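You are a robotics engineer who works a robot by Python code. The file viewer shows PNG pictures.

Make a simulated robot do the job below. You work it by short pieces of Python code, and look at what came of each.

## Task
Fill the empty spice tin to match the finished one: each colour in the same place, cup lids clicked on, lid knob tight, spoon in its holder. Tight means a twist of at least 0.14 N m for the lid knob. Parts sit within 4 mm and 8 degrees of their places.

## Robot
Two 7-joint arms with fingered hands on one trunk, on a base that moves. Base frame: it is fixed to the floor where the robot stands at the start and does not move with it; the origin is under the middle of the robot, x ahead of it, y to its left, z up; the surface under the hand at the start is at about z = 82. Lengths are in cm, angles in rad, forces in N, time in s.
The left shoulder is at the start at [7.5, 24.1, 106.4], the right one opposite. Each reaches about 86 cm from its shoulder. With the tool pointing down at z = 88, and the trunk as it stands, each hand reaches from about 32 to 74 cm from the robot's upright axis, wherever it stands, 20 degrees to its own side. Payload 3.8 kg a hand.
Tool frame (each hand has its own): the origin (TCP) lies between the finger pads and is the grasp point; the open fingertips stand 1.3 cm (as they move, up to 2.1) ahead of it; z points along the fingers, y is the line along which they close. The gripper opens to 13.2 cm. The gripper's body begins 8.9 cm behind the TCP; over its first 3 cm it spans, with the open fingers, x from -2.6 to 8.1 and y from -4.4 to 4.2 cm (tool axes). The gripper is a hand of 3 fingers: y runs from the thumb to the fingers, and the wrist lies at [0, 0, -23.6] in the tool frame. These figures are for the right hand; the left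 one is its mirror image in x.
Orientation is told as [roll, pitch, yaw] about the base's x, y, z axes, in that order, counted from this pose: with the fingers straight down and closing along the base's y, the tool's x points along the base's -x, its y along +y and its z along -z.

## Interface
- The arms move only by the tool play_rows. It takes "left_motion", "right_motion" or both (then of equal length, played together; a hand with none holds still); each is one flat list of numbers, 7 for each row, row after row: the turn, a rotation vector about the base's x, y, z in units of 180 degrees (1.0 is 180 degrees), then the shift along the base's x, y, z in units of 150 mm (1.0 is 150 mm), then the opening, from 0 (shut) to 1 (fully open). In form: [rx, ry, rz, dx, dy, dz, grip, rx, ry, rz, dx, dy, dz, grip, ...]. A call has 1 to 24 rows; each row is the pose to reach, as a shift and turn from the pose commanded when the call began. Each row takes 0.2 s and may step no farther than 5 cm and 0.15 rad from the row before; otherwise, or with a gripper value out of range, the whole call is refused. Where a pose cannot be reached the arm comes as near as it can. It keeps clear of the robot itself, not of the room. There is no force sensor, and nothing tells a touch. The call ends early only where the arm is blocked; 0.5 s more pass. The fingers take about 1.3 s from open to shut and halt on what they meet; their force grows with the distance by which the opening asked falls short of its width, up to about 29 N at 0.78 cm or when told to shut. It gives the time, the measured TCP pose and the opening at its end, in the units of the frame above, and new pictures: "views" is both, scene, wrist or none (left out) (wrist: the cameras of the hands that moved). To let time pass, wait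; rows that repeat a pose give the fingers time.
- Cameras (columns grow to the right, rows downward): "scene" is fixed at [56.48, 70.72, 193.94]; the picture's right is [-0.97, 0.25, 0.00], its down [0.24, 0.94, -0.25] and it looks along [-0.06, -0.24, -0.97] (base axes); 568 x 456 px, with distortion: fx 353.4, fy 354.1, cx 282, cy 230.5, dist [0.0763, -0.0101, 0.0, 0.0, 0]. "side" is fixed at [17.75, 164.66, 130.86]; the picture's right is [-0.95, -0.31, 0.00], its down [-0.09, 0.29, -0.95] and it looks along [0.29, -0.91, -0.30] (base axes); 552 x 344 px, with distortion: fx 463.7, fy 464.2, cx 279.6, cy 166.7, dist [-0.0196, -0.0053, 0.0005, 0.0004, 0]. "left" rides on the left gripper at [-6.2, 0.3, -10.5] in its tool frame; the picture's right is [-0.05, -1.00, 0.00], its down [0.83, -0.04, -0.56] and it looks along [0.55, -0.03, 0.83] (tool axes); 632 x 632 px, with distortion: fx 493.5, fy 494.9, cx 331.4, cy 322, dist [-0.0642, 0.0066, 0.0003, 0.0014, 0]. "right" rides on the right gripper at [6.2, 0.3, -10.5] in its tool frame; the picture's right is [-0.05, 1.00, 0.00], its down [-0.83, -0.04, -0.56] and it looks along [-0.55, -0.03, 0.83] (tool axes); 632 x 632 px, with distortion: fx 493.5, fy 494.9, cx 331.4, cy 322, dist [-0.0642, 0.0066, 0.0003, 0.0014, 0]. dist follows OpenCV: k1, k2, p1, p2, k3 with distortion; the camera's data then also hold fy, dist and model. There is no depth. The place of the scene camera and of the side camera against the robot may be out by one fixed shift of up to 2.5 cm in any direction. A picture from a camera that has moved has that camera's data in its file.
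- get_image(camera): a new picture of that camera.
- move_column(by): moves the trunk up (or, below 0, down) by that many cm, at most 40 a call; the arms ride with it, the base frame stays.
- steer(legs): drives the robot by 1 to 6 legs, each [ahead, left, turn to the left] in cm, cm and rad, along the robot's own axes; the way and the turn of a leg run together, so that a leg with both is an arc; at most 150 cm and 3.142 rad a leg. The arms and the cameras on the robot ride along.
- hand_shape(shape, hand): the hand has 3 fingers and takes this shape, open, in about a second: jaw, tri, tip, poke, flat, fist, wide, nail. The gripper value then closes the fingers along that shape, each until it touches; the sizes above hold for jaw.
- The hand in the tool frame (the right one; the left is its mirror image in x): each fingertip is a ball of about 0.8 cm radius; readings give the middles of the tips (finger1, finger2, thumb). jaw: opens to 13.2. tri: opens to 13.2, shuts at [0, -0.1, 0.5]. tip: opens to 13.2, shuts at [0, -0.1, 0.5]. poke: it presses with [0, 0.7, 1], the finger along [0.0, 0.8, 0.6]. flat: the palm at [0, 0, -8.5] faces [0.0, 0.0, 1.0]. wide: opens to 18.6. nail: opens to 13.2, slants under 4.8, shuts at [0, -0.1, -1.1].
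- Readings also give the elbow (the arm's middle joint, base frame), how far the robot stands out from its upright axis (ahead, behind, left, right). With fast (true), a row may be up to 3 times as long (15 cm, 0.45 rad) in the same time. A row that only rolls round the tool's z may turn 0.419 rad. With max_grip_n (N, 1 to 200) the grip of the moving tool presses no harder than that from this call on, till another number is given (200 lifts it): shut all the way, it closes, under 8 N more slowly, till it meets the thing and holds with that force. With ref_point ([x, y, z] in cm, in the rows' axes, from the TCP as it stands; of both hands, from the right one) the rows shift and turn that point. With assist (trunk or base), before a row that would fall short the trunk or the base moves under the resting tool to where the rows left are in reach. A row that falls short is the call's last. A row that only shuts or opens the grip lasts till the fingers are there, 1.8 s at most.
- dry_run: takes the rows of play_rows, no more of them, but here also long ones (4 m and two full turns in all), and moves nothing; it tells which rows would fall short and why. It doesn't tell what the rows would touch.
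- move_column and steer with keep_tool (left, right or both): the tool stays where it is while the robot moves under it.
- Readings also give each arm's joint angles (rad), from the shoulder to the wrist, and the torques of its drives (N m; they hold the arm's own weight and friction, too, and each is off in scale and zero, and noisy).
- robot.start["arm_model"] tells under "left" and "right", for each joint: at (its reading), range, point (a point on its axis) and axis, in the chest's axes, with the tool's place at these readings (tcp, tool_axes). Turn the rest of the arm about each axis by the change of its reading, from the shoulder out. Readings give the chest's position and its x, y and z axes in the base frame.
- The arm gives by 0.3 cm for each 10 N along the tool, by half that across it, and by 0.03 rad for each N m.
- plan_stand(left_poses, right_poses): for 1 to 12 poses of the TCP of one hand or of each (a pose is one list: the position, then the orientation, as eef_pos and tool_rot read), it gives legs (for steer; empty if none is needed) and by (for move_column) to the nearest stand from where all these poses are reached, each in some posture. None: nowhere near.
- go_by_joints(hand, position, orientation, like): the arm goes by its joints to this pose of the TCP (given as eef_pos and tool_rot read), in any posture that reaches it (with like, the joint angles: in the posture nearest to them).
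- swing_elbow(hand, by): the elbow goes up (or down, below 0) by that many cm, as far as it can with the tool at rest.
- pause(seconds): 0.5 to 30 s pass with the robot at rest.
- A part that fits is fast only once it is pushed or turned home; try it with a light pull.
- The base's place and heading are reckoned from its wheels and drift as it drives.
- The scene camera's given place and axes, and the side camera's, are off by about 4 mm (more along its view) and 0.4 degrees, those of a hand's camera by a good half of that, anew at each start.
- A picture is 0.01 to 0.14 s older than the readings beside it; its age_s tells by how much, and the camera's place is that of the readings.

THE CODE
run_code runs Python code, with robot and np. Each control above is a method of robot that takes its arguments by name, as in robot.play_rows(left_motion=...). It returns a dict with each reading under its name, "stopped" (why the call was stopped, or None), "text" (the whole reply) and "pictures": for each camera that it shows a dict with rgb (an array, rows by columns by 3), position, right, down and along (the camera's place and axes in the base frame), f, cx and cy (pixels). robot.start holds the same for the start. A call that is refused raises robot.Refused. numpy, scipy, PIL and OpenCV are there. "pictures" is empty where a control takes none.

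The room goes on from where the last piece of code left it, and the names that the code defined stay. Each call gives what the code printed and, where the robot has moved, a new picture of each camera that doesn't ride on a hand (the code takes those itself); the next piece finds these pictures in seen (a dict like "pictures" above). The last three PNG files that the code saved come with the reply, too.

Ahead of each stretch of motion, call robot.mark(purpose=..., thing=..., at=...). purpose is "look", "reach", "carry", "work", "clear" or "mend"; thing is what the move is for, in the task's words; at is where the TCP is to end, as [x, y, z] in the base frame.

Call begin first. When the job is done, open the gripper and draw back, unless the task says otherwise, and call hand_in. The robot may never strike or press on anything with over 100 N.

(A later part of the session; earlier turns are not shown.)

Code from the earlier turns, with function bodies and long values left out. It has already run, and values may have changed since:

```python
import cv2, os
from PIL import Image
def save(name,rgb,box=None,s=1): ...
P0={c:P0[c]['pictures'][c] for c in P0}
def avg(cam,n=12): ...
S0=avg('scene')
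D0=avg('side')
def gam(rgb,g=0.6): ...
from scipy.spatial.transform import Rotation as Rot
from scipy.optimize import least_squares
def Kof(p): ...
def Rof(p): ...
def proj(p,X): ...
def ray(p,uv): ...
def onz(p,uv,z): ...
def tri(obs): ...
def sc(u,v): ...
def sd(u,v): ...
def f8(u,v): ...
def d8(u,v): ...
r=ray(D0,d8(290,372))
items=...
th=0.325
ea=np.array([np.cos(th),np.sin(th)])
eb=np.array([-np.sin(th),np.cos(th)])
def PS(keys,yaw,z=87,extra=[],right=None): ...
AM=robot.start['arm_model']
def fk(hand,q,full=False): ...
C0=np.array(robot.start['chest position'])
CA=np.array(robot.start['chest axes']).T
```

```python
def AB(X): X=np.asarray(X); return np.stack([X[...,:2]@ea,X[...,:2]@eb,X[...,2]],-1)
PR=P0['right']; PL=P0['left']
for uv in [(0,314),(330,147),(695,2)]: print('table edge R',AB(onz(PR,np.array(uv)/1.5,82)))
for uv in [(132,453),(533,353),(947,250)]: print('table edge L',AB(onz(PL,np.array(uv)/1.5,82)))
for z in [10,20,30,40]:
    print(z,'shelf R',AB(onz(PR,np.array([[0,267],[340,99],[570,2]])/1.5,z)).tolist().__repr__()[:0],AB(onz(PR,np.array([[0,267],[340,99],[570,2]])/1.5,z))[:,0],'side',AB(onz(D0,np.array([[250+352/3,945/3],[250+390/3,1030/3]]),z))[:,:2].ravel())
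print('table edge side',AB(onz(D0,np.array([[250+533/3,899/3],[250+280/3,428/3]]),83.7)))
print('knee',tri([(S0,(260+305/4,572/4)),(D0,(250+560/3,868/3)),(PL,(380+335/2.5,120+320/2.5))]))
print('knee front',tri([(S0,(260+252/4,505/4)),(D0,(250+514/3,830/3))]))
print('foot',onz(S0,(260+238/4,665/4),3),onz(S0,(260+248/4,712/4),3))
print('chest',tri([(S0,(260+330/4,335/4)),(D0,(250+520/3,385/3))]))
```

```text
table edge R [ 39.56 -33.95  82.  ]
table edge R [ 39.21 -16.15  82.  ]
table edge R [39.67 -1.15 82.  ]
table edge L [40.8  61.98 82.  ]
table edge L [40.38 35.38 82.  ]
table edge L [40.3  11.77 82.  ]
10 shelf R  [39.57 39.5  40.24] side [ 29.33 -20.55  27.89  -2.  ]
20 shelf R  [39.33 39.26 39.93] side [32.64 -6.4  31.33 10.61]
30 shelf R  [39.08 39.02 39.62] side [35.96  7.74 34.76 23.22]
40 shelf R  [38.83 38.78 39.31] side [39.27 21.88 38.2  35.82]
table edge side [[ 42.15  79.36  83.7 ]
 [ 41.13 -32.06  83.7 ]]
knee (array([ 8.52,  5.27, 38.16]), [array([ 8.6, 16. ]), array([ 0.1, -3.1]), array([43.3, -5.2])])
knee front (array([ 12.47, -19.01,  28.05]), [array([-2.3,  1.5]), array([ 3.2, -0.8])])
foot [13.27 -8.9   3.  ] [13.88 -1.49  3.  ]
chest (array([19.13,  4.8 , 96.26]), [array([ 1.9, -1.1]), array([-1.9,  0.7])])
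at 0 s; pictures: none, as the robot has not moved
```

```python
print('knee',tri([(D0,(250+560/3,868/3)),(PL,(380+335/2.5,120+320/2.5))]))
print('switch',AB(tri([(S0,(183,445)),(D0,(120,53))])[0]))
print('wall/table far edge',AB(onz(D0,np.array([[103,303],[203,143]]),83.7)))
R0=np.diag([-1.,1,-1])
def toolR(yaw,pitch=0,roll=0): return Rot.from_euler('xyz',[roll,pitch,yaw]).as_matrix()@R0
def ik(hand,pos,R,q0,C=C0,A=CA,w=0.02):
    lo,hi=np.array(AM[hand]['range']).T
    p=A.T@(np.asarray(pos)-C); Rt=A.T@R
    def f(q):
        t,Rq=fk(hand,q); return np.r_[t-p,30*Rot.from_matrix(Rq@Rt.T).as_rotvec(),w*(q-q0)]
    s=least_squares(f,np.clip(q0,lo+.03,hi-.03),bounds=(lo+.02,hi-.02))
    return s.x,np.linalg.norm(s.fun[:6])
def XY(a,b): return a*ea+b*eb
def Rz(y): return Rot.from_euler('z',y).as_matrix()
tg={'l2':(88,69,84),'l2h':(88,69,92),'l1':(88.2,62.6,84),'l4':(65,69,84),'green':(86,50,97),'stud':(81.7,34,85),'yel':(65.7,34.6,87),'s18':(77.7,9,98),'s318':(74.7,3.7,98),'s258':(68.7,3.7,98),'hold':(60.5,9,100)}
for hd,a0,b0 in [(-0.3,17,26),(-0.5,16,28),(-0.6,16,31),(-0.7,16,33),(-0.8,16,35),(-0.9,17,37)]:
    H=th+hd; B=np.r_[XY(a0,b0),0]; C=B+Rz(H)@C0; A=Rz(H)@CA
    out=[]
    for k,(a,b,z) in tg.items():
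        q,e=ik('left',np.r_[XY(a,b),z],toolR(1.8),np.array([1.5,1.0,0,1.0,-1,1.5,0]),C,A)
        out.append('%s %.2f/%.1f'%(k,q[3],e))
    print(hd,a0,b0,B[:2],out)
```

```text
knee (array([ 9.02, 15.18, 42.71]), [array([-0.,  0.]), array([0., 0.])])
switch [100.33  56.14 125.14]
wall/table far edge [[ 99.57  79.71  83.7 ]
 [ 98.14 -32.27  83.7 ]]
-0.3 17 26 [ 7.81 30.07] ['l2 0.69/0.0', 'l2h 0.62/0.0', 'l1 0.90/0.0', 'l4 1.93/0.0', 'green 1.14/0.0', 'stud 1.41/0.0', 'yel 2.11/0.0', 's18 0.74/0.0', 's318 0.57/0.0', 's258 1.00/0.0', 'hold 1.53/0.0']
-0.5 16 28 [ 6.22 31.64] ['l2 0.88/0.0', 'l2h 0.82/0.0', 'l1 1.06/0.0', 'l4 2.00/0.0', 'green 1.28/0.0', 'stud 1.56/0.0', 'yel 2.21/0.0', 's18 1.01/0.0', 's318 0.90/0.0', 's258 1.20/0.0', 'hold 1.66/0.0']
-0.6 16 31 [ 5.26 34.49] ['l2 1.03/0.0', 'l2h 0.98/0.0', 'l1 1.18/0.0', 'l4 2.06/0.4', 'green 1.36/0.0', 'stud 1.62/0.0', 'yel 2.25/0.0', 's18 1.05/0.0', 's318 0.92/0.0', 's258 1.21/0.0', 'hold 1.66/0.0']
-0.7 16 33 [ 4.63 36.38] ['l2 1.14/0.0', 'l2h 1.09/0.0', 'l1 1.28/0.0', 'l4 2.04/2.4', 'green 1.43/0.0', 'stud 1.68/0.0', 'yel 2.29/0.0', 's18 1.12/0.0', 's318 1.00/0.0', 's258 1.26/0.0', 'hold 1.69/0.0']
-0.8 16 35 [ 3.99 38.28] ['l2 1.21/0.0', 'l2h 1.13/0.0', 'l1 1.35/0.0', 'l4 2.06/3.0', 'green 1.50/0.0', 'stud 1.72/0.0', 'yel 2.34/0.0', 's18 1.19/0.0', 's318 1.07/0.0', 's258 1.31/0.0', 'hold 1.73/0.0']
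-0.9 17 37 [ 4.3  40.49] ['l2 1.30/0.0', 'l2h 1.27/0.0', 'l1 1.45/0.0', 'l4 2.16/2.0', 'green 1.60/0.0', 'stud 1.81/0.0', 'yel 2.42/0.0', 's18 1.29/0.0', 's318 1.17/0.0', 's258 1.39/0.0', 'hold 1.78/0.0']
at 0 s; pictures: none, as the robot has not moved
```

```python
robot.mark(purpose='reach',thing='cup lids and cups on the tray',at=[50.5,75,111.8])
r=robot.steer(legs=[[4.3,31.45,-0.125]],keep_tool='right')
print(r['text']); last=r
```

```text
time_s: 8.6
left_eef_pos: [47.53, 69.02, 111.78]
left_tool_rot: [-0.001, 0.0, -0.099]
left_gripper_width: 13.19
left_shape: jaw
left_fingertips: [[-1.23, 7.4, 0.49], [1.2, 7.35, 0.55], [-0.03, -7.5, 0.38]]
left_joint angles: [0.826, 2.073, 0.094, 1.506, -1.096, 2.009, -1.354]
left_joint torques: [5.46, 9.18, 4.68, -1.33, 0.09, 0.04, 0.03]
left_elbow: [21.63, 74.82, 121.74]
right_eef_pos: [43.75, 4.05, 103.52]
right_tool_rot: [0.001, -0.004, -0.009]
right_gripper_width: 13.18
right_shape: jaw
right_fingertips: [[1.25, 7.34, 0.52], [-1.24, 7.4, 0.53], [0.0, -7.4, 0.38]]
right_joint angles: [1.965, 1.145, -0.766, 2.011, 1.958, -1.997, -0.229]
right_joint torques: [12.7, 3.64, 5.69, -1.63, 0.0, -0.13, -0.03]
right_elbow: [34.8, -21.21, 113.75]
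trunk travel left (down, up): [-37.3, 10.9]
robot x, y, heading: [4.29, 23.96, -0.1]
stands out: [47.1, 28.0, 59.3, 49.3]
chest position: [8.58, 23.5, 107.23]
chest axes: [[0.887, -0.0867, -0.4536], [0.0973, 0.9953, 0.0], [0.4514, -0.0441, 0.8912]]
stopped in leg 1: the robot was blocked (the scanner: something stands in the base's way); the commanded pose is now the measured one
at 9 s; pictures: scene, side
```

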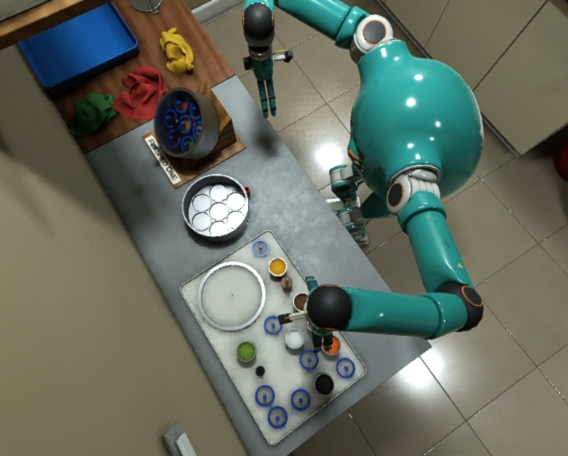

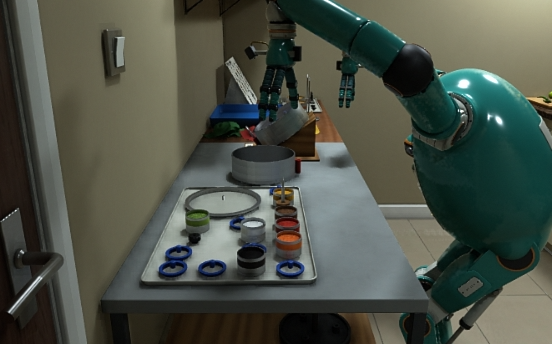

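```python
L1=avg('left',6)
save('a.png',gam(L1['rgb'],0.8),None,1.6)
off=np.array([-1.9,-0.6])
items0=dict(items)
items={k:tuple(np.array(v)+off) for k,v in items0.items()}
def P3(a,b,z,yaw=1.8): return list(XY(a,b))+[z,0,0,yaw]
sets={'all':['l2','l4','green','stud','yel','s18','s318','s258'],'tray':['l2','l4','green','stud','yel'],'nol2':['l4','green','stud','yel','s18','s318','s258']}
for n,ks in sets.items():
    print(n,robot.plan_stand(left_poses=[P3(*tg[k]) for k in ks])['text'])
for hd,a0,b0 in [(-0.425,11.7,21.3),(-0.6,11,30),(-0.8,11,34),(-1.0,11,38),(-1.2,11,42),(-1.37,10,47)]:
    H=th+hd; B=np.r_[XY(a0,b0),0]; C=B+Rz(H)@C0; A=Rz(H)@CA
    out=[]
    for k,(a,b,z) in tg.items():
        q,e=ik('left',np.r_[XY(a,b),z],toolR(1.8),np.array([1.5,1.0,0,1.0,-1,1.5,0]),C,A)
        out.append('%s %.2f/%.1f'%(k,q[3],e))
    print(hd,a0,b0,B[:2],out)
```

```text
all legs: None
by: None
tray legs: [[-15.0, 30.0, 0.0], [0.0, 0.0, -1.047]]
by: 0.0
nol2 legs: [[-7.5, 7.5, 0.0], [0.0, 0.0, -1.047]]
by: 10.0
-0.425 11.7 21.3 [ 4.29 23.92] ['l2 0.19/2.7', 'l2h 0.19/3.1', 'l1 0.19/0.8', 'l4 1.65/0.0', 'green 0.83/0.0', 'stud 1.31/0.0', 'yel 2.04/0.0', 's18 0.89/0.0', 's318 0.84/0.0', 's258 1.20/0.0', 'hold 1.67/0.0']
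-0.6 11 30 [ 0.84 31.94] ['l2 0.49/0.0', 'l2h 0.35/0.0', 'l1 0.78/0.0', 'l4 1.88/0.0', 'green 1.06/0.0', 'stud 1.38/0.0', 'yel 2.08/0.0', 's18 0.76/0.0', 's318 0.62/0.0', 's258 1.04/0.0', 'hold 1.56/0.0']
-0.8 11 34 [-0.43 35.73] ['l2 0.77/0.0', 'l2h 0.69/0.0', 'l1 0.96/0.0', 'l4 1.94/0.8', 'green 1.21/0.0', 'stud 1.50/0.0', 'yel 2.15/0.0', 's18 0.96/0.0', 's318 0.85/0.0', 's258 1.17/0.0', 'hold 1.64/0.0']
-1.0 11 38 [-1.71 39.52] ['l2 0.93/0.0', 'l2h 0.86/0.0', 'l1 1.09/0.0', 'l4 2.02/0.0', 'green 1.32/0.0', 'stud 1.60/0.0', 'yel 2.26/0.0', 's18 1.09/0.0', 's318 0.99/0.0', 's258 1.27/0.0', 'hold 1.70/0.0']
-1.2 11 42 [-2.99 43.31] ['l2 0.89/0.0', 'l2h 0.05/3.3', 'l1 1.15/0.0', 'l4 2.02/0.0', 'green 1.35/0.0', 'stud 1.65/0.0', 'yel 2.30/0.0', 's18 1.15/0.0', 's318 1.07/0.0', 's258 1.33/0.0', 'hold 1.74/0.0']
-1.37 10 47 [-5.53 47.73] ['l2 0.97/0.0', 'l2h 0.05/3.1', 'l1 1.03/0.0', 'l4 2.00/0.0', 'green 0.05/7.3', 'stud 1.59/0.0', 'yel 2.25/0.3', 's18 1.04/0.0', 's318 0.95/0.0', 's258 1.24/0.0', 'hold 1.67/0.0']
at 9 s; pictures: scene, side, a.png
```

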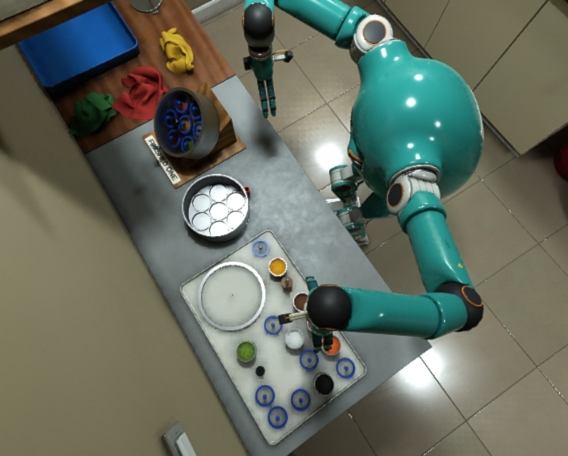

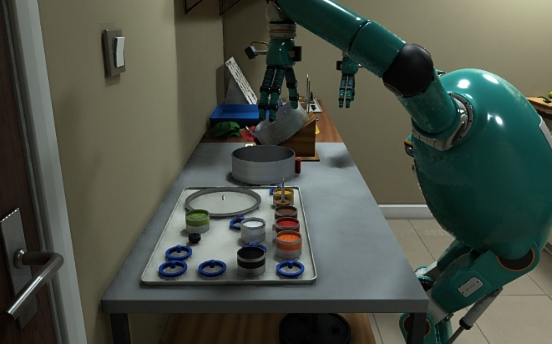

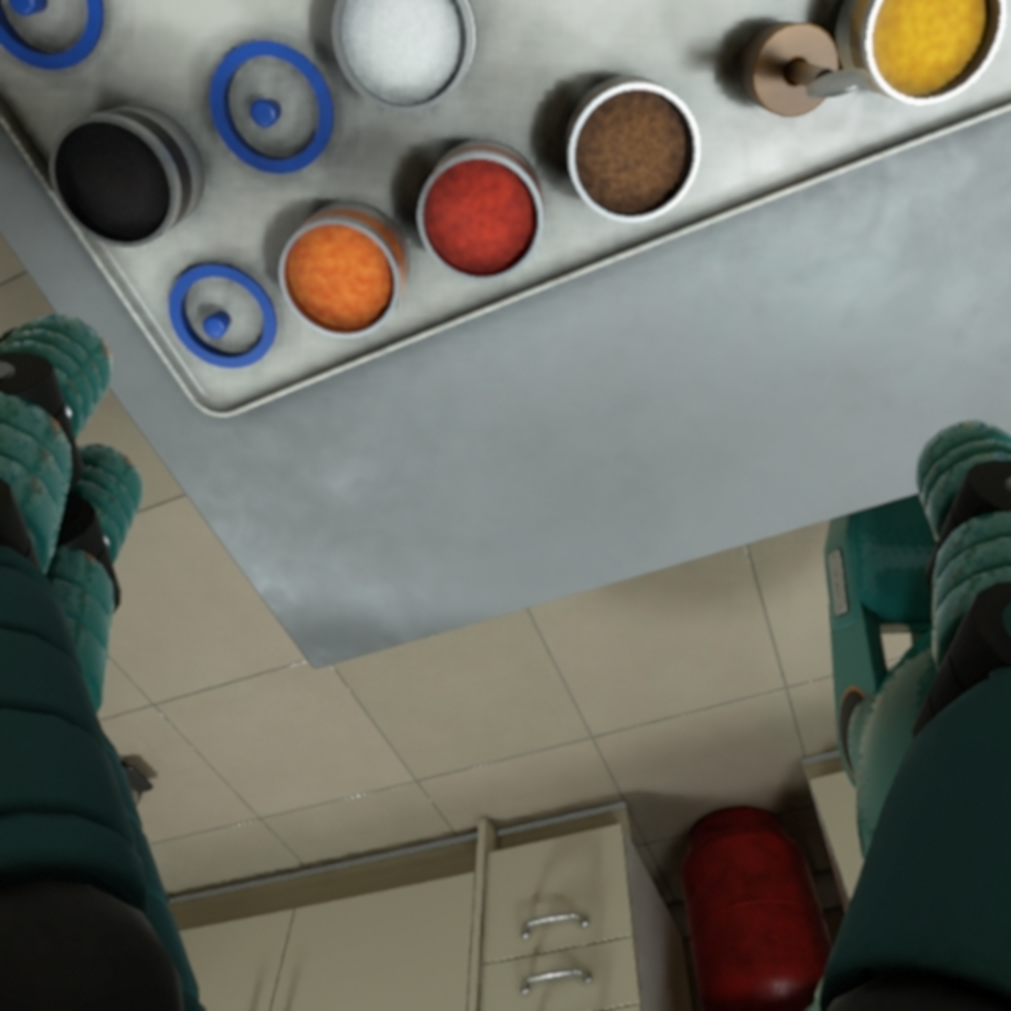

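```python
def pose(r,h): return np.array(r[h+'_eef_pos'],float), Rot.from_euler('xyz',r[h+'_tool_rot']).as_matrix()@R0
def mkrows(p0,Rc,poses):
    rows=[]
    for p,R,g in poses:
        rv=Rot.from_matrix(R@Rc.T).as_rotvec()/np.pi
        rows+=list(rv)+list((np.asarray(p)-p0)/15)+[float(g)]
    return [float(x) for x in rows]
def dry_stand(hd,a0,b0,seq,yaw=1.8):
    H=th+hd; B=np.r_[XY(a0,b0),0]; bx,by,bh=last['robot x, y, heading']
    M=Rz(bh)@Rz(H).T
    p0,Rc=pose(last,'left'); poses=[]
    poses.append((p0+[0,0,-5],M@toolR((H+yaw)/2),1))
    for a,b,z in seq:
        poses.append((M@(np.r_[XY(a,b),z]-B)+[bx,by,0],M@toolR(yaw),1))
    print(hd,a0,b0,robot.dry_run(left_motion=mkrows(p0,Rc,poses))['text'])
seq=[(67,26,95),(67,26,84),(65.7,34.6,89),(65.7,34.6,97),(74.7,3.7,98),(74.7,3.7,87),(74.7,3.7,98),(65,69,96),(65,69,84),(65,61.5,97),(77.7,9,98),(88,69,93),(88,69,84),(86,50,97),(60.5,9,102)]
for c in [(-1.0,9.5,38),(-0.9,9.5,36),(-0.8,9.8,34)]:
    dry_stand(*c,seq)
# offset of the fixed cameras from the hand camera's picture
for k,uv in {'orange':(341,277),'red':(480,216),'brown':(633,149),'black':(116,181),'white':(404,35)}.items():
    print(k,[AB(onz(L1,(np.array(uv)+.5)/1.6-.5,z)) for z in (85,86)],AB(np.r_[items0[k],0]))
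```

```text
-1.0 9.5 38 left hand would fall short: row 9, 10, 11, 12 (row 9: joint 2 at its end (1 is at the shoulder); short by 21.8 cm and 0.0 rad; another posture of the arm reaches the last pose; with assist the robot looks for a place from which the rows are in reach)
left fingertips at the last pose, as now bent (base frame): [[52.6, 41.4, 101.5], [54.4, 39.8, 101.5], [63.8, 51.4, 101.6]]
-0.9 9.5 36 left hand would fall short: row 6, 7, 8, 9, 12, 13, 16 (row 6: joint 2 at its end (1 is at the shoulder); short by 7.7 cm and 0.0 rad; another posture of the arm reaches the last pose; with assist the robot looks for a place from which the rows are in reach)
left fingertips at the last pose, as now bent (base frame): [[52.7, 37.9, 101.5], [54.3, 36.1, 101.5], [64.8, 46.7, 101.6]]
-0.8 9.8 34 left hand would fall short: row 6, 7, 8, 9, 12, 13, 16 (row 6: joint 2 at its end (1 is at the shoulder); short by 11.0 cm and 0.0 rad; another posture of the arm reaches the last pose; with assist the robot looks for a place from which the rows are in reach)
left fingertips at the last pose, as now bent (base frame): [[52.3, 34.3, 101.5], [53.7, 32.4, 101.5], [65.3, 41.8, 101.6]]
orange [array([65.62, 60.54, 85.  ]), array([65.81, 60.21, 86.  ])] [67.09 61.54  0.  ]
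red [array([65.76, 53.27, 85.  ]), array([65.95, 53.13, 86.  ])] [67.19 54.43  0.  ]
brown [array([65.97, 45.9 , 85.  ]), array([66.15, 45.96, 86.  ])] [67.32 47.17  0.  ]
black [array([73.42, 68.  , 85.  ]), array([73.41, 67.47, 86.  ])] [74.65 68.74  0.  ]
white [array([73.63, 53.34, 85.  ]), array([73.61, 53.2 , 86.  ])] [74.92 54.48  0.  ]
at 9 s; pictures: scene, side
```

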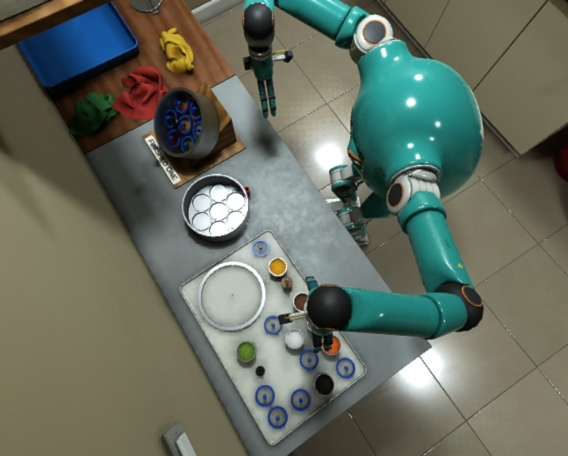

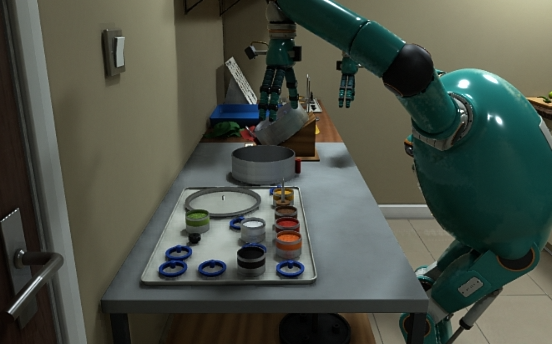

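```python
rng=np.random.default_rng(0)
def chest(hd,a0,b0,dz=0):
    H=th+hd; B=np.r_[XY(a0,b0),0]; return B+Rz(H)@C0+[0,0,dz], Rz(H)@CA
def elbow(h,q,C,A): return C+A@fk(h,q,True)[2][3]
def family(h,pos,R,C,A,n=25):
    lo,hi=np.array(AM[h]['range']).T; S=[]
    for i in range(n):
        q0=rng.uniform(lo,hi); q0[4]=rng.uniform(-2.2,0); q0[5]=1.6; q0[6]=0
        q,e=ik(h,pos,R,q0,C,A,w=0.01)
        if e<0.05: S.append(np.r_[q,AB(elbow(h,q,C,A))])
    S=np.array(S); 
    return S[np.argsort(S[:,-1])] if len(S) else S
C,A=chest(-0.8,9.8,34)
for k in ['l4','yel','l2','s318']:
    a,b,z=tg[k]; S=family('left',np.r_[XY(a+.7,b-1),z],toolR(1.8),C,A,16); print(k); print(S)
```

```text
l4
[[ -0.4    0.9    1.25   1.92  -1.83   1.99   0.32  39.37  76.52  96.3 ]
 [ -0.4    0.9    1.25   1.92  -1.83   1.99   0.32  39.37  76.52  96.3 ]
 [ -0.4    0.9    1.25   1.92  -1.83   1.99   0.32  39.37  76.52  96.3 ]
 [ -0.4    0.9    1.25   1.92  -1.83   1.99   0.32  39.37  76.52  96.3 ]
 [ -0.4    0.9    1.25   1.92  -1.83   1.99   0.32  39.37  76.52  96.3 ]
 [ -0.43   0.91   1.24   1.91  -1.81   1.95   0.33  39.13  76.89  97.18]
 [ -0.87   1.05   1.2    1.9   -1.55   1.54   0.37  37.85  78.85 108.54]
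 [ -0.9    1.06   1.2    1.9   -1.54   1.51   0.37  37.88  78.81 109.37]
 [ -1.13   1.12   1.22   1.9   -1.42   1.31   0.35  38.45  77.92 114.91]
 [ -1.13   1.12   1.22   1.9   -1.42   1.31   0.35  38.45  77.92 114.91]]
yel
[[  0.61   1.34   0.22   2.08  -1.65   1.99   1.35  60.09  60.34  98.82]
 [  0.61   1.34   0.22   2.08  -1.65   1.99   1.35  60.09  60.34  98.82]
 [  1.83  -0.06   1.44   2.13   1.68   1.99  -0.91  45.53  15.7   98.89]
 [  0.6    1.36   0.21   2.08  -1.64   1.96   1.35  60.1   60.61  99.43]
 [  0.46   1.72   0.1    2.07  -1.44   1.58   1.34  59.45  62.68 110.09]
 [ -0.75   1.93   1.14   2.    -1.35   1.36   1.29  58.17  61.79 116.29]
 [  1.79   1.94  -1.41   2.13  -1.37   1.35   1.3   58.49  61.85 116.45]
 [  1.66   1.94  -1.28   2.13  -1.36   1.35   1.3   58.48  61.84 116.47]
 [  1.46   1.94  -1.07   2.12  -1.35   1.35   1.3   58.46  61.83 116.5 ]
 [  1.37   1.94  -0.98   2.12  -1.34   1.35   1.3   58.45  61.82 116.51]
 [  0.43   2.02  -0.08   2.07  -1.26   1.26   1.27  57.7   60.99 118.9 ]
 [  0.21   2.49  -0.21   2.05  -0.83   0.82   0.97  53.31  52.76 129.49]
 [  0.2    2.53  -0.22   2.05  -0.78   0.79   0.93  52.91  51.89 130.07]
 [  2.91   0.52   2.55   2.1    0.8    0.65  -0.49  47.37  27.99 133.  ]
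 [  2.91   0.52   2.55   2.1    0.8    0.65  -0.49  47.37  27.99 133.  ]
 [  2.91   0.52   2.55   2.1    0.8    0.65  -0.49  47.37  27.99 133.  ]]
l2
[[  0.45   1.52   0.4    0.62  -1.91   1.71  -0.16  59.34  63.22 104.59]
 [  0.4    1.58   0.25   0.61  -1.73   1.65  -0.15  59.19  63.52 105.84]
 [  0.37   1.64   0.06   0.61  -1.51   1.57  -0.15  59.13  63.57 107.35]
 [  0.37   1.66  -0.01   0.61  -1.43   1.55  -0.15  59.14  63.51 107.86]
 [  0.37   1.67  -0.02   0.61  -1.42   1.55  -0.15  59.14  63.5  107.95]
 [  0.39   1.72  -0.23   0.61  -1.24   1.49  -0.16  59.22  63.23 109.11]
 [  0.47   1.76  -0.45   0.62  -1.09   1.44  -0.18  59.35  62.86 110.07]
 [  1.91   1.4    2.42   0.63   0.98   1.38  -0.77  64.11  51.48 111.67]
 [  1.04   1.83  -1.3    0.65  -0.81   1.35  -0.24  59.83  61.61 112.07]
 [  1.32   1.84  -1.64   0.65  -0.75   1.33  -0.26  60.02  61.14 112.56]
 [  1.98   1.44   2.55   0.62   0.79   1.33  -0.73  63.75  52.31 112.67]
 [  1.98   1.44   2.55   0.62   0.79   1.33  -0.73  63.75  52.31 112.67]
 [  1.98   1.44   2.55   0.62   0.79   1.33  -0.73  63.75  52.31 112.67]
 [  1.98   1.44   2.55   0.62   0.79   1.33  -0.73  63.75  52.31 112.67]
 [  1.5    1.83  -1.86   0.65  -0.71   1.32  -0.28  60.15  60.81 112.85]]
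s318
[[  1.98   0.69  -0.58   0.61  -2.17   1.99   0.94  59.14  25.49 111.13]
 [  1.98   0.69  -0.58   0.61  -2.17   1.99   0.94  59.14  25.49 111.13]
 [  1.98   0.69  -0.58   0.61  -2.17   1.99   0.94  59.14  25.49 111.13]
 [  1.98   0.69  -0.58   0.61  -2.17   1.99   0.94  59.14  25.49 111.13]
 [  1.98   0.69  -0.58   0.61  -2.17   1.99   0.94  59.14  25.49 111.13]
 [  2.09   0.78  -1.07   0.62  -1.71   1.85   1.    59.65  26.88 113.8 ]
 [  2.14   0.8   -1.26   0.62  -1.54   1.79   1.    59.58  27.19 114.97]
 [  2.19   0.81  -1.45   0.62  -1.38   1.74   1.    59.37  27.33 116.11]
 [  2.36   0.79  -2.04   0.62  -0.89   1.58   0.92  57.89  26.84 119.38]
 [  2.47   0.36   2.55   0.61   0.77   1.55   0.45  50.95  19.84 120.  ]]
at 9 s; pictures: none, as the robot has not moved
```

```python
Cn=np.array(last['chest position']); An=np.array(last['chest axes']).T
def ik_el(h,pos,R,q0,ez,C,A):
    lo,hi=np.array(AM[h]['range']).T
    p=A.T@(np.asarray(pos)-C); Rt=A.T@R
    def f(q):
        t,Rq,pts,_=fk(h,q,True); return np.r_[t-p,30*Rot.from_matrix(Rq@Rt.T).as_rotvec(),0.01*((C+A@pts[3])[2]-ez),0.003*(q-q0)]
    s=least_squares(f,np.clip(q0,lo+.06,hi-.06),bounds=(lo+.05,hi-.05))
    return s.x,np.linalg.norm(s.fun[:6])
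for name,(C,A) in {'now':(Cn,An)}.items():
  for a,b,z in [(67.5,25,100),(67.5,25,95),(67.5,25,84),(66.4,33.4,97),(66,46,97),(66,46,87),(73.5,60.6,90),(65.7,68,90),(65.7,68,84),(66,60,92),(81,67.6,84),(72.4,7.7,98),(72.4,7.7,87),(75.4,2.5,98),(66.4,7.7,98)]:
    q,e=ik_el('left',np.r_[XY(a,b),z],toolR(1.8),np.array([1.2,1.2,0,1.4,-1.6,1.8,.8]),100,C,A)
    print((a,b,z),q,round(e,2),AB(elbow('left',q,C,A)))
```

```text
(67.5, 25, 100) [ 1.81  1.32 -0.8   1.78 -1.38  1.96  1.27] 0.0 [ 59.22  51.23 111.89]
(67.5, 25, 95) [ 1.59  1.26 -0.65  1.84 -1.5   1.96  1.29] 0.0 [ 59.45  51.45 107.21]
(67.5, 25, 84) [ 1.3   1.17 -0.58  1.9  -1.73  1.85  1.25] 0.0 [ 58.19  52.38 100.  ]
(66.4, 33.4, 97) [ 1.39  1.5  -0.43  1.94 -1.38  1.96  1.17] 0.0 [ 55.35  58.6  108.91]
(66, 46, 97) [ 0.48  1.65  0.43  1.9  -1.38  1.96  0.84] 0.0 [ 47.43  66.29 108.89]
(66, 46, 87) [ 0.45  1.39  0.36  1.99 -1.65  1.94  0.82] 0.0 [ 46.72  66.24 100.  ]
(73.5, 60.6, 90) [ 0.39  1.47  0.5   1.45 -1.77  1.96  0.24] 0.0 [ 46.32  67.04 102.96]
(65.7, 68, 90) [-0.15  1.36  1.01  1.59 -1.72  1.96  0.13] 0.0 [ 38.01  71.28 102.84]
(65.7, 68, 84) [-0.12  1.28  0.88  1.62 -1.79  1.85  0.11] 0.0 [ 36.97  71.17 100.  ]
(66, 60, 92) [-0.08  1.45  0.93  1.75 -1.6   1.96  0.4 ] 0.0 [ 40.31  70.5  104.5 ]
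(81, 67.6, 84) [ 0.92  1.3   0.33  0.83 -2.31  1.9  -0.27] 0.0 [ 52.96  60.58 100.02]
(72.4, 7.7, 98) [ 1.98  0.76 -0.9   1.18 -1.68  1.96  1.17] 0.0 [ 61.25  33.22 110.72]
(72.4, 7.7, 87) [ 1.67  0.65 -0.67  1.28 -1.99  1.96  1.14] 0.0 [ 60.57  33.25 100.55]
(75.4, 2.5, 98) [ 2.07  0.5  -0.78  0.71 -1.95  1.96  0.93] 0.0 [ 58.5   24.98 111.45]
(66.4, 7.7, 98) [ 1.96  0.82 -0.91  1.45 -1.57  1.96  1.41] 0.0 [ 61.54  35.   110.42]
at 9 s; pictures: none, as the robot has not moved
```

```python
YAW=1.8
hov=np.r_[XY(68,33),99]
q1,e=ik_el('left',hov,toolR(YAW),np.array([1.4,1.4,-.4,1.8,-1.5,1.9,1.2]),100,Cn,An); print(q1,e)
q0=np.array(last['left_joint angles'])
for s in np.linspace(0,1,9):
    q=q0+(q1-q0)*s; t,R=fk('left',q); print(round(s,2),AB(Cn+An@t),(An@R)[:,2],AB(elbow('left',q,Cn,An)))
```

```text
[ 1.55  1.51 -0.58  1.85 -1.36  1.96  1.12] 0.001398119280766602
0.0 [ 67.    50.33 111.78] [-0.  0. -1.] [ 44.26  63.92 121.59]
0.12 [ 67.45  49.84 109.44] [-0.01 -0.02 -1.  ] [ 45.25  64.46 119.6 ]
0.25 [ 67.89  48.73 107.19] [-0.02 -0.04 -1.  ] [ 46.46  64.61 117.69]
0.38 [ 68.29  47.05 105.12] [-0.03 -0.05 -1.  ] [ 47.84  64.36 115.91]
0.5 [ 68.59  44.88 103.29] [-0.03 -0.05 -1.  ] [ 49.36  63.72 114.33]
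0.62 [ 68.75  42.29 101.75] [-0.04 -0.05 -1.  ] [ 50.98  62.7  113.  ]
0.75 [ 68.72  39.39 100.52] [-0.03 -0.04 -1.  ] [ 52.63  61.33 111.95]
0.88 [68.48 36.26 99.61] [-0.02 -0.02 -1.  ] [ 54.27  59.64 111.23]
1.0 [68. 33. 99.] [ 0. -0. -1.] [ 55.84  57.66 110.86]
at 9 s; pictures: none, as the robot has not moved
```

```python
VIEWS={'L1':L1}; L1['tool']=pose(last,'left')
def look(name,n=6,h='left'):
    p=avg(h,n); p['tool']=pose(last,h); p['tips']=np.array(last[h+'_fingertips']); VIEWS[name]=p; return p
def brief(r,h='left'):
    p,R=pose(r,h)
    print('t',r['time_s'],'AB',AB(p),'rot',np.array(r[h+'_tool_rot']).round(3).tolist(),'w',r[h+'_gripper_width'],'q',np.array(r[h+'_joint angles']),'elb',AB(np.array(r[h+'_elbow'])),'tq',np.array(r[h+'_joint torques']),'tips',r[h+'_fingertips'],'STOP' if r['stopped'] else '',r['stopped'] or '')
robot.mark(purpose='reach',thing='cup lid for the yellow cup',at=list(np.r_[XY(67.5,25),84.5]))
qm=(q0+q1)/2; t,R=fk('left',qm); pm=Cn+An@t
ym=Rot.from_matrix(An@R@R0.T).as_euler('xyz')[2]
last=robot.go_by_joints(hand='left',position=list(pm),orientation=[0,0,float(ym)],like=list(qm)); brief(last)
L2=look('L2')
last=robot.go_by_joints(hand='left',position=list(hov),orientation=[0,0,YAW],like=list(q1)); brief(last)
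L3=look('L3')
save('a.png',gam(L2['rgb'],0.8),None,1.6);save('b.png',gam(L3['rgb'],0.8),None,1.6)
```

```text
t 10.6 AB [ 68.55  44.89 103.26] rot [0.004, 0.003, 0.926] w 13.19 q [ 1.18  1.79 -0.21  1.73 -1.27  1.98 -0.09] elb [ 49.29  63.8  114.02] tq [ 7.58  8.2   5.37 -0.67  0.04  0.11  0.02] tips [[-1.23, 7.4, 0.49], [1.2, 7.35, 0.55], [-0.03, -7.5, 0.38]]  
t 12.6 AB [68.06 33.04 98.97] rot [0.003, -0.003, 1.8] w 13.19 q [ 1.58  1.52 -0.62  1.85 -1.35  1.94  1.12] elb [ 55.77  57.83 111.24] tq [ 9.89  5.97  5.82  0.19  0.19  0.02 -0.03] tips [[-1.23, 7.4, 0.49], [1.2, 7.35, 0.55], [-0.03, -7.5, 0.38]]
at 13 s; pictures: scene, side, a.png, b.png
```

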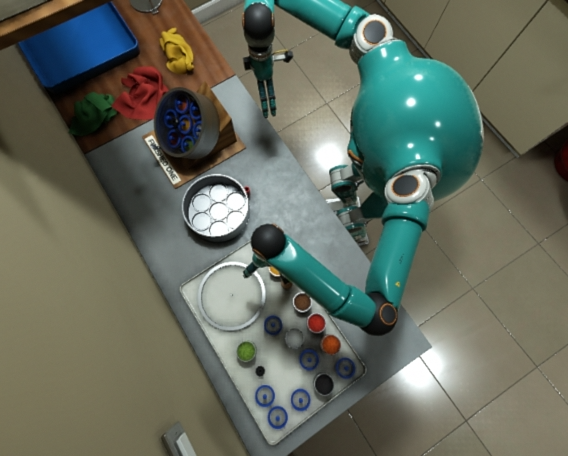

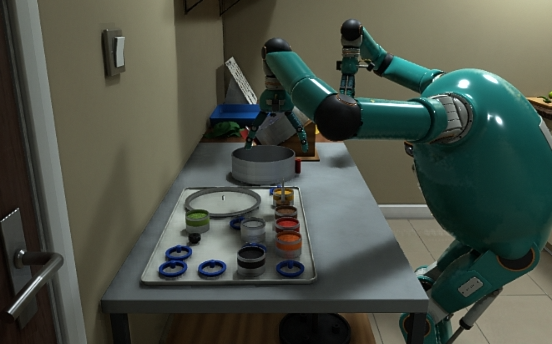

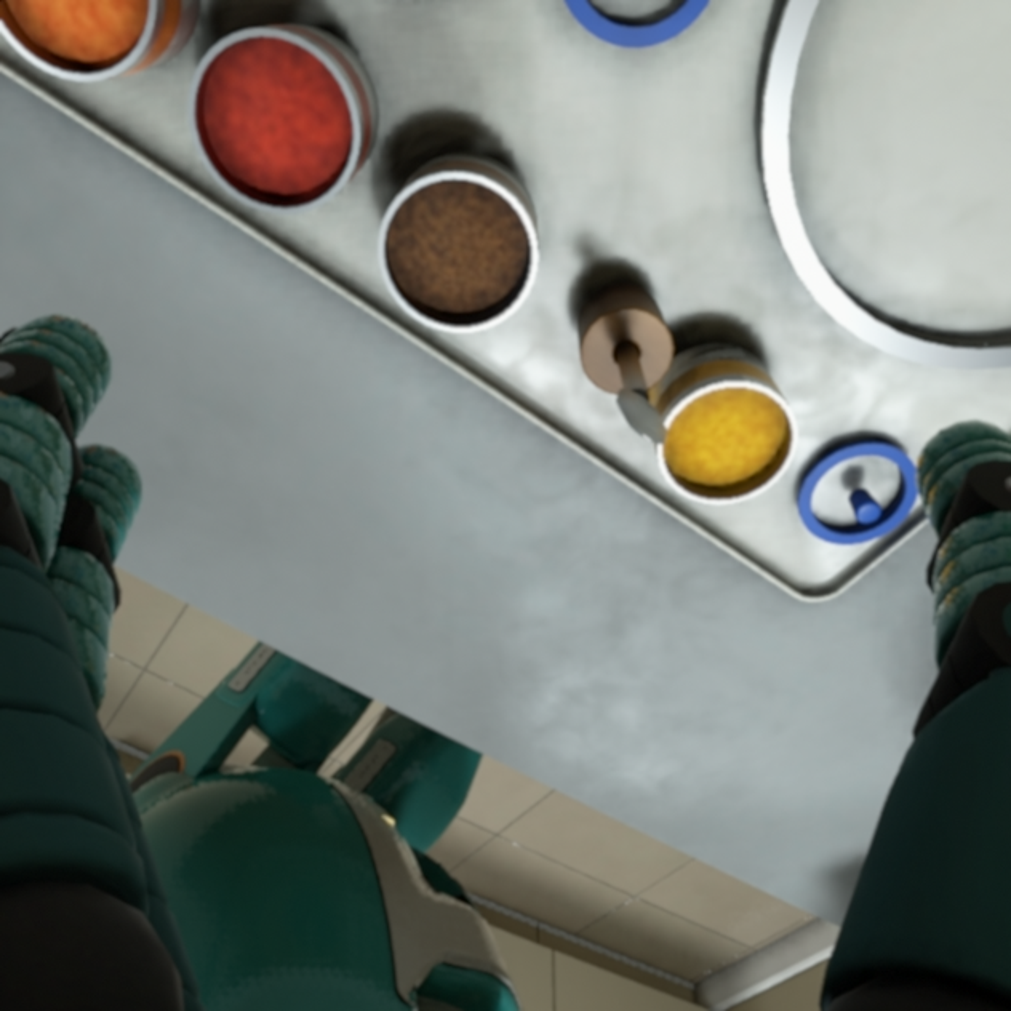

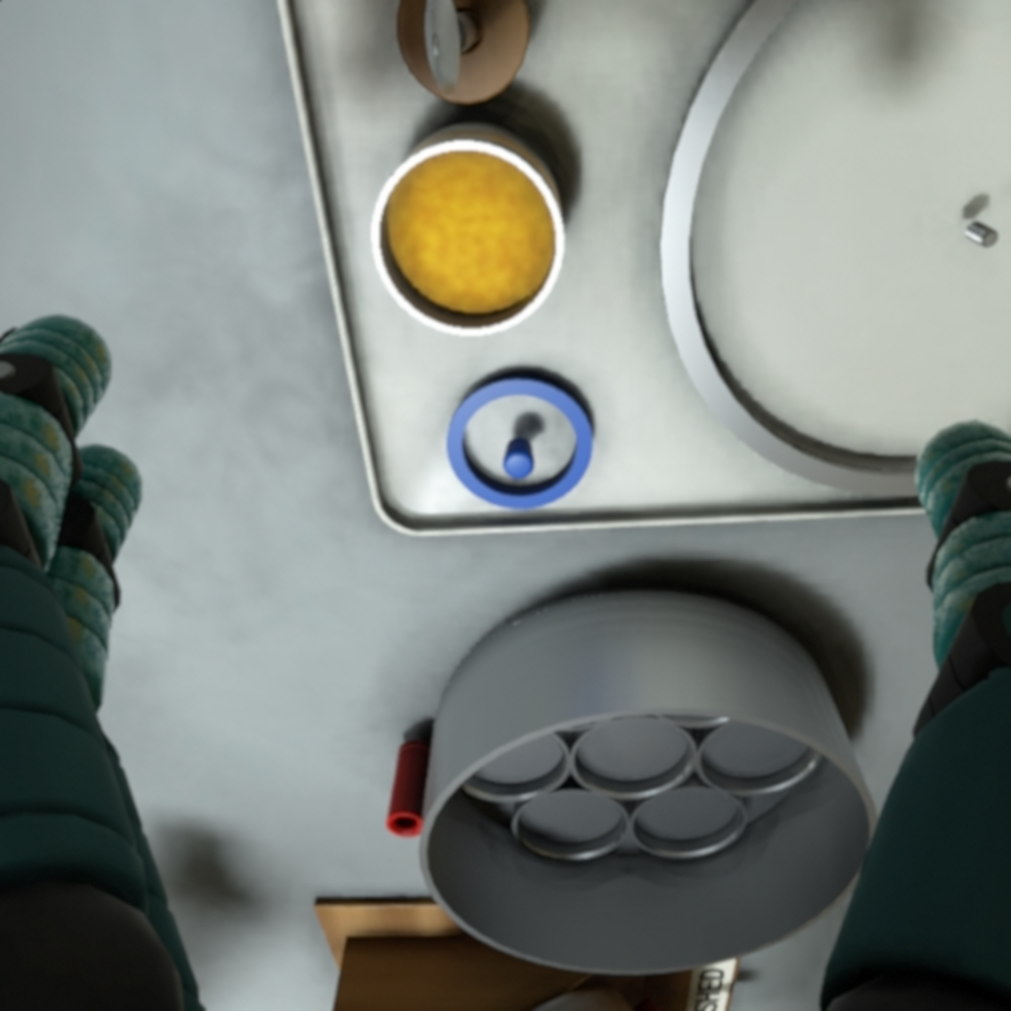

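```python
from scipy.ndimage import map_coordinates, gaussian_filter
CAL={'left':np.zeros(6),'right':np.zeros(6)}
def cal(p,d=None,h='left'):
    d=CAL[h] if d is None else d
    R=Rof(p); q=dict(p); q['position']=p['position']+R.T@d[:3]
    R2=Rot.from_rotvec(d[3:]).as_matrix()@R
    q['right'],q['down'],q['along']=R2; return q
def circ(c,r,ang): return np.c_[c[0]+r*np.cos(ang),c[1]+r*np.sin(ang),np.full(len(ang),c[2])]
def profile(F,uv,n,k,step=0.25):
    s=np.arange(-k,k+1e-6,step); P=uv[:,None,:]+n[:,None,:]*s[None,:,None]
    return s,map_coordinates(F,[P[...,1],P[...,0]],order=1,mode='nearest')
def edgepts(p,F,c,r,k=4,mode='fall',ang=None,thr=0):
    # F feature image; outward profile; mode fall/rise/ridge/abs
    if ang is None: ang=np.linspace(0,2*np.pi,90,endpoint=False)
    uv=proj(p,circ(c,r,ang)); t=proj(p,circ(c,r,ang+1e-3))-uv; n=np.c_[t[:,1],-t[:,0]]; n/=np.linalg.norm(n,axis=1)[:,None]
    n*=np.sign(((proj(p,circ(c,r+.01,ang))-uv)*n).sum(1))[:,None]
    H,W=F.shape; ok=(uv[:,0]>k+2)&(uv[:,0]<W-k-3)&(uv[:,1]>k+2)&(uv[:,1]<H-k-3)
    s,V=profile(F,uv,n,k)
    from scipy.ndimage import gaussian_filter1d as g1
    G={'fall':lambda:-g1(V,3,1,order=1),'rise':lambda:g1(V,3,1,order=1),'abs':lambda:abs(g1(V,3,1,order=1)),'ridge':lambda:-g1(V,5,1,order=2)}[mode]()
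    i=G.argmax(1); m=G.max(1); ok&=(i>0)&(i<len(s)-1)&(m>thr); i=np.clip(i,1,len(s)-2); j=np.arange(len(i))
    a,b,cc=G[j,i-1],G[j,i],G[j,i+1]; o=s[i]+0.25*0.5*(a-cc)/np.minimum(a-2*b+cc,-1e-9)
    return (uv+n*o[:,None])[ok]
def fitc(p,E,z,r=None,c0=None):
    X=onz(p,E,z)[:,:2]; c0=X.mean(0) if c0 is None else np.array(c0[:2])
    if r is None:
        s=least_squares(lambda v:np.linalg.norm(X-v[:2],axis=1)-v[2],np.r_[c0,np.linalg.norm(X-c0,axis=1).mean()],loss='cauchy',f_scale=0.03); v=s.x
    else:
        s=least_squares(lambda v:np.linalg.norm(X-v[:2],axis=1)-r,c0,loss='cauchy',f_scale=0.03); v=np.r_[s.x,r]
    return v,np.median(abs(s.fun)),s.fun
def sat(rgb): return rgb.max(2)-rgb.min(2)
def minc(rgb): return rgb.min(2)
def blue(rgb): return (rgb[...,2]-rgb[...,0])/(rgb.sum(2)+30)*255
def rimfit(p,c,z,r=2.6,F=None,ks=(8,4,3)):
    F=minc(p['rgb']) if F is None else F; v=np.r_[c[:2],r]
    for k in ks:
        E=edgepts(p,F,[v[0],v[1],z],v[2],k,'rise'); v,m,res=fitc(p,E,z,c0=v)
    return v,m,E[abs(res)<0.08]
def U(u,v,s=1.6): return (np.array([u,v])+.5)/s-.5
seeds={'L1':{'orange':(341,277),'red':(480,216),'brown':(633,149),'black':(116,181),'white':(404,35),'yellow':(932,32)},'L2':{'red':(277,117),'brown':(459,250),'yellow':(727,440)},'L3':{'yellow':(468,238)}}
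OBS=[]
for vn,d in seeds.items():
    p=VIEWS[vn]
    for k,uv in d.items():
        c=onz(p,U(*uv),85.8); v,m,E=rimfit(p,c,85.8,2.4,ks=(5,3,3)); print(vn,k,AB(np.r_[v[:2],0])[:2],v[2].round(3),m.round(3),len(E)); OBS.append((vn,k,E))
def overlay(p,pts,box=None,s=3,g=0.8,name='a.png',cols=None):
    rgb=gam(p['rgb'],g).astype(np.uint8); H,W=rgb.shape[:2]
    box=(0,0,W,H) if box is None else tuple(int(b) for b in box)
    im=np.array(Image.fromarray(rgb).crop(box).resize((int((box[2]-box[0])*s),int((box[3]-box[1])*s)),Image.BICUBIC))
    cols=cols or [(0,255,0),(255,0,255),(255,255,0),(0,255,255),(255,0,0)]
    for i,E in enumerate(pts):
        for u,v in np.atleast_2d(E):
            if abs(u)<5000 and abs(v)<5000: cv2.circle(im,(int(round((u-box[0]+.5)*s-.5)),int(round((v-box[1]+.5)*s-.5))),1,cols[i%len(cols)],-1)
    if name: Image.fromarray(im).save(name)
    return im
_=overlay(L2,[E for vn,k,E in OBS if vn=='L2'],(100,0,600,360),2.4,name='a.png')
_=overlay(L3,[E for vn,k,E in OBS if vn=='L3'],(220,0,400,330),4,name='b.png')
```

```text
L1 orange [65.67 60.44] 2.559 0.004 90
L1 red [65.77 53.22] 2.563 0.003 90
L1 brown [65.87 45.96] 2.563 0.003 90
L1 black [73.37 67.81] 2.579 0.006 84
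L1 white [73.59 53.35] 2.597 0.01 57
L1 yellow [66.24 33.02] 2.573 0.007 53
L2 red [65.56 53.34] 2.582 0.003 90
L2 brown [65.69 46.07] 2.576 0.004 90
L2 yellow [66.1  33.13] 2.566 0.01 90
L3 yellow [65.93 33.04] 2.59 0.004 90
at 13 s; pictures: a.png, b.png
```

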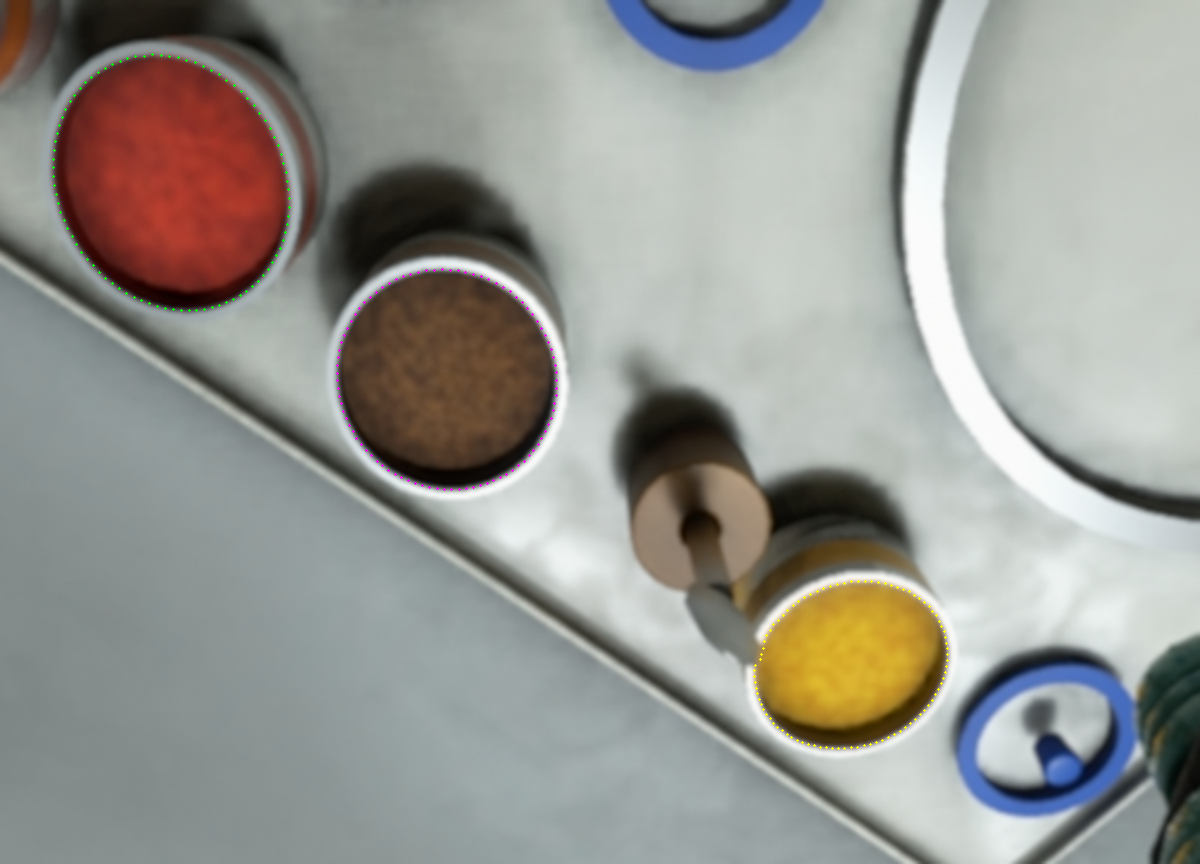

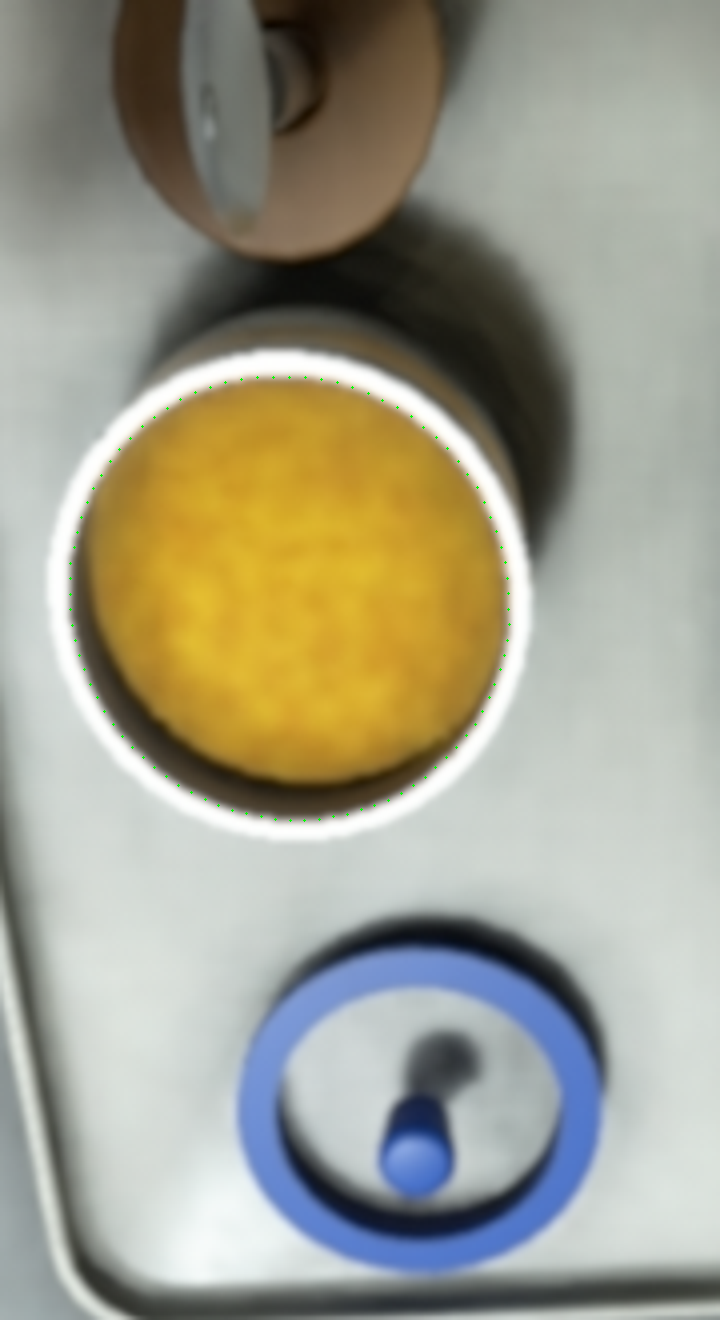

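```python
def pxres(p,E,c,r):
    X=onz(p,E,c[2]); ang=np.arctan2(X[:,1]-c[1],X[:,0]-c[0])
    uv=proj(p,circ(c,r,ang)); t=proj(p,circ(c,r,ang+1e-3))-uv; n=np.c_[t[:,1],-t[:,0]]; n/=np.linalg.norm(n,axis=1)[:,None]
    n*=np.sign(((proj(p,circ(c,r+.01,ang))-uv)*n).sum(1))[:,None]
    return ((E-uv)*n).sum(1)
def jig(p,e):
    q=dict(p); Rr=Rot.from_rotvec(e[3:]).as_matrix(); T=p['tool'][0]
    q['position']=T+Rr@(p['position']-T)+e[:3]; q['right'],q['down'],q['along']=Rof(p)@Rr.T; return q
def bundle(OBS,zr0={'cup':(85.8,2.57)},typ=lambda k:'cup',sp=0.03,sr=0.001):
    vs=sorted({o[0] for o in OBS}); ks=sorted({o[1] for o in OBS}); ts=sorted({typ(k) for k in ks})
    c0={k:onz(VIEWS[vn],E,zr0[typ(k)][0]).mean(0)[:2] for vn,k,E in OBS}
    x0=np.r_[CAL['left'],0,np.zeros(6*len(vs)),np.concatenate([c0[k] for k in ks]),np.concatenate([zr0[t] for t in ts])]
    def un(x):
        i=7; e={v:x[i+6*j:i+6*j+6] for j,v in enumerate(vs)}; i+=6*len(vs)
        c={k:x[i+2*j:i+2*j+2] for j,k in enumerate(ks)}; i+=2*len(ks)
        zr={t:x[i+2*j:i+2*j+2] for j,t in enumerate(ts)}; return x[:6],x[6],e,c,zr
    def f(x):
        d,bias,e,c,zr=un(x); out=[d[:3]/0.2,d[3:]/0.004,[bias/0.3]]
        cams={v:jig(cal(VIEWS[v],d),e[v]) for v in vs}
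        for v in vs: out+=[e[v][:3]/sp,e[v][3:]/sr]
        for vn,k,E in OBS:
            z,r=zr[typ(k)]; Es=E[::4]; out.append((pxres(cams[vn],Es,np.r_[c[k],z],r)-bias)/0.35)
        return np.concatenate(out)
    s=least_squares(f,x0,x_scale='jac',loss='soft_l1',f_scale=2); cov=np.linalg.inv(s.jac.T@s.jac); sd_=un(np.sqrt(np.diag(cov)))
    d,bias,e,c,zr=un(s.x)
    print('cal',d.round(4).tolist(),'+-',sd_[0].round(4).tolist(),'bias',round(bias,2),'cost',round(s.cost,1))
    for v in vs: print(v,e[v].round(4).tolist())
    for t in ts: print(t,zr[t].round(3).tolist(),sd_[4][t].round(3).tolist())
    for k in ks: print(k,AB(np.r_[c[k],0])[:2],sd_[3][k])
    return d,c,zr
d,c,zr=bundle([o for o in OBS if o[1] not in('white',)])
save('a.png',gam(L3['rgb'],0.8),(270,220,380,330),9)
save('b.png',gam(L2['rgb'],0.8),(485,255,595,355),9)
save('c.png',gam(L3['rgb'],0.7),(230,420,560,620),3.5)
```

```text
cal [0.128, -0.0178, -0.0088, 0.0047, -0.0006, -0.0005] +- [0.0619, 0.127, 0.1714, 0.0022, 0.0024, 0.003] bias -0.36 cost 14.3
L1 [0.0085, 0.0033, 0.0111, 0.0, 0.0, 0.001]
L2 [-0.0111, -0.0173, 0.0036, -0.0003, 0.0003, -0.001]
L3 [0.0025, 0.0137, -0.0149, 0.0002, -0.0001, -0.0]
cup [86.039, 2.58] [0.241, 0.02]
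black [73.17 67.61] [0.1 0.1]
brown [65.72 45.89] [0.05 0.05]
orange [65.5  60.29] [0.08 0.08]
red [65.61 53.1 ] [0.06 0.06]
yellow [66.11 33.01] [0.06 0.07]
at 13 s; pictures: a.png, b.png, c.png
```

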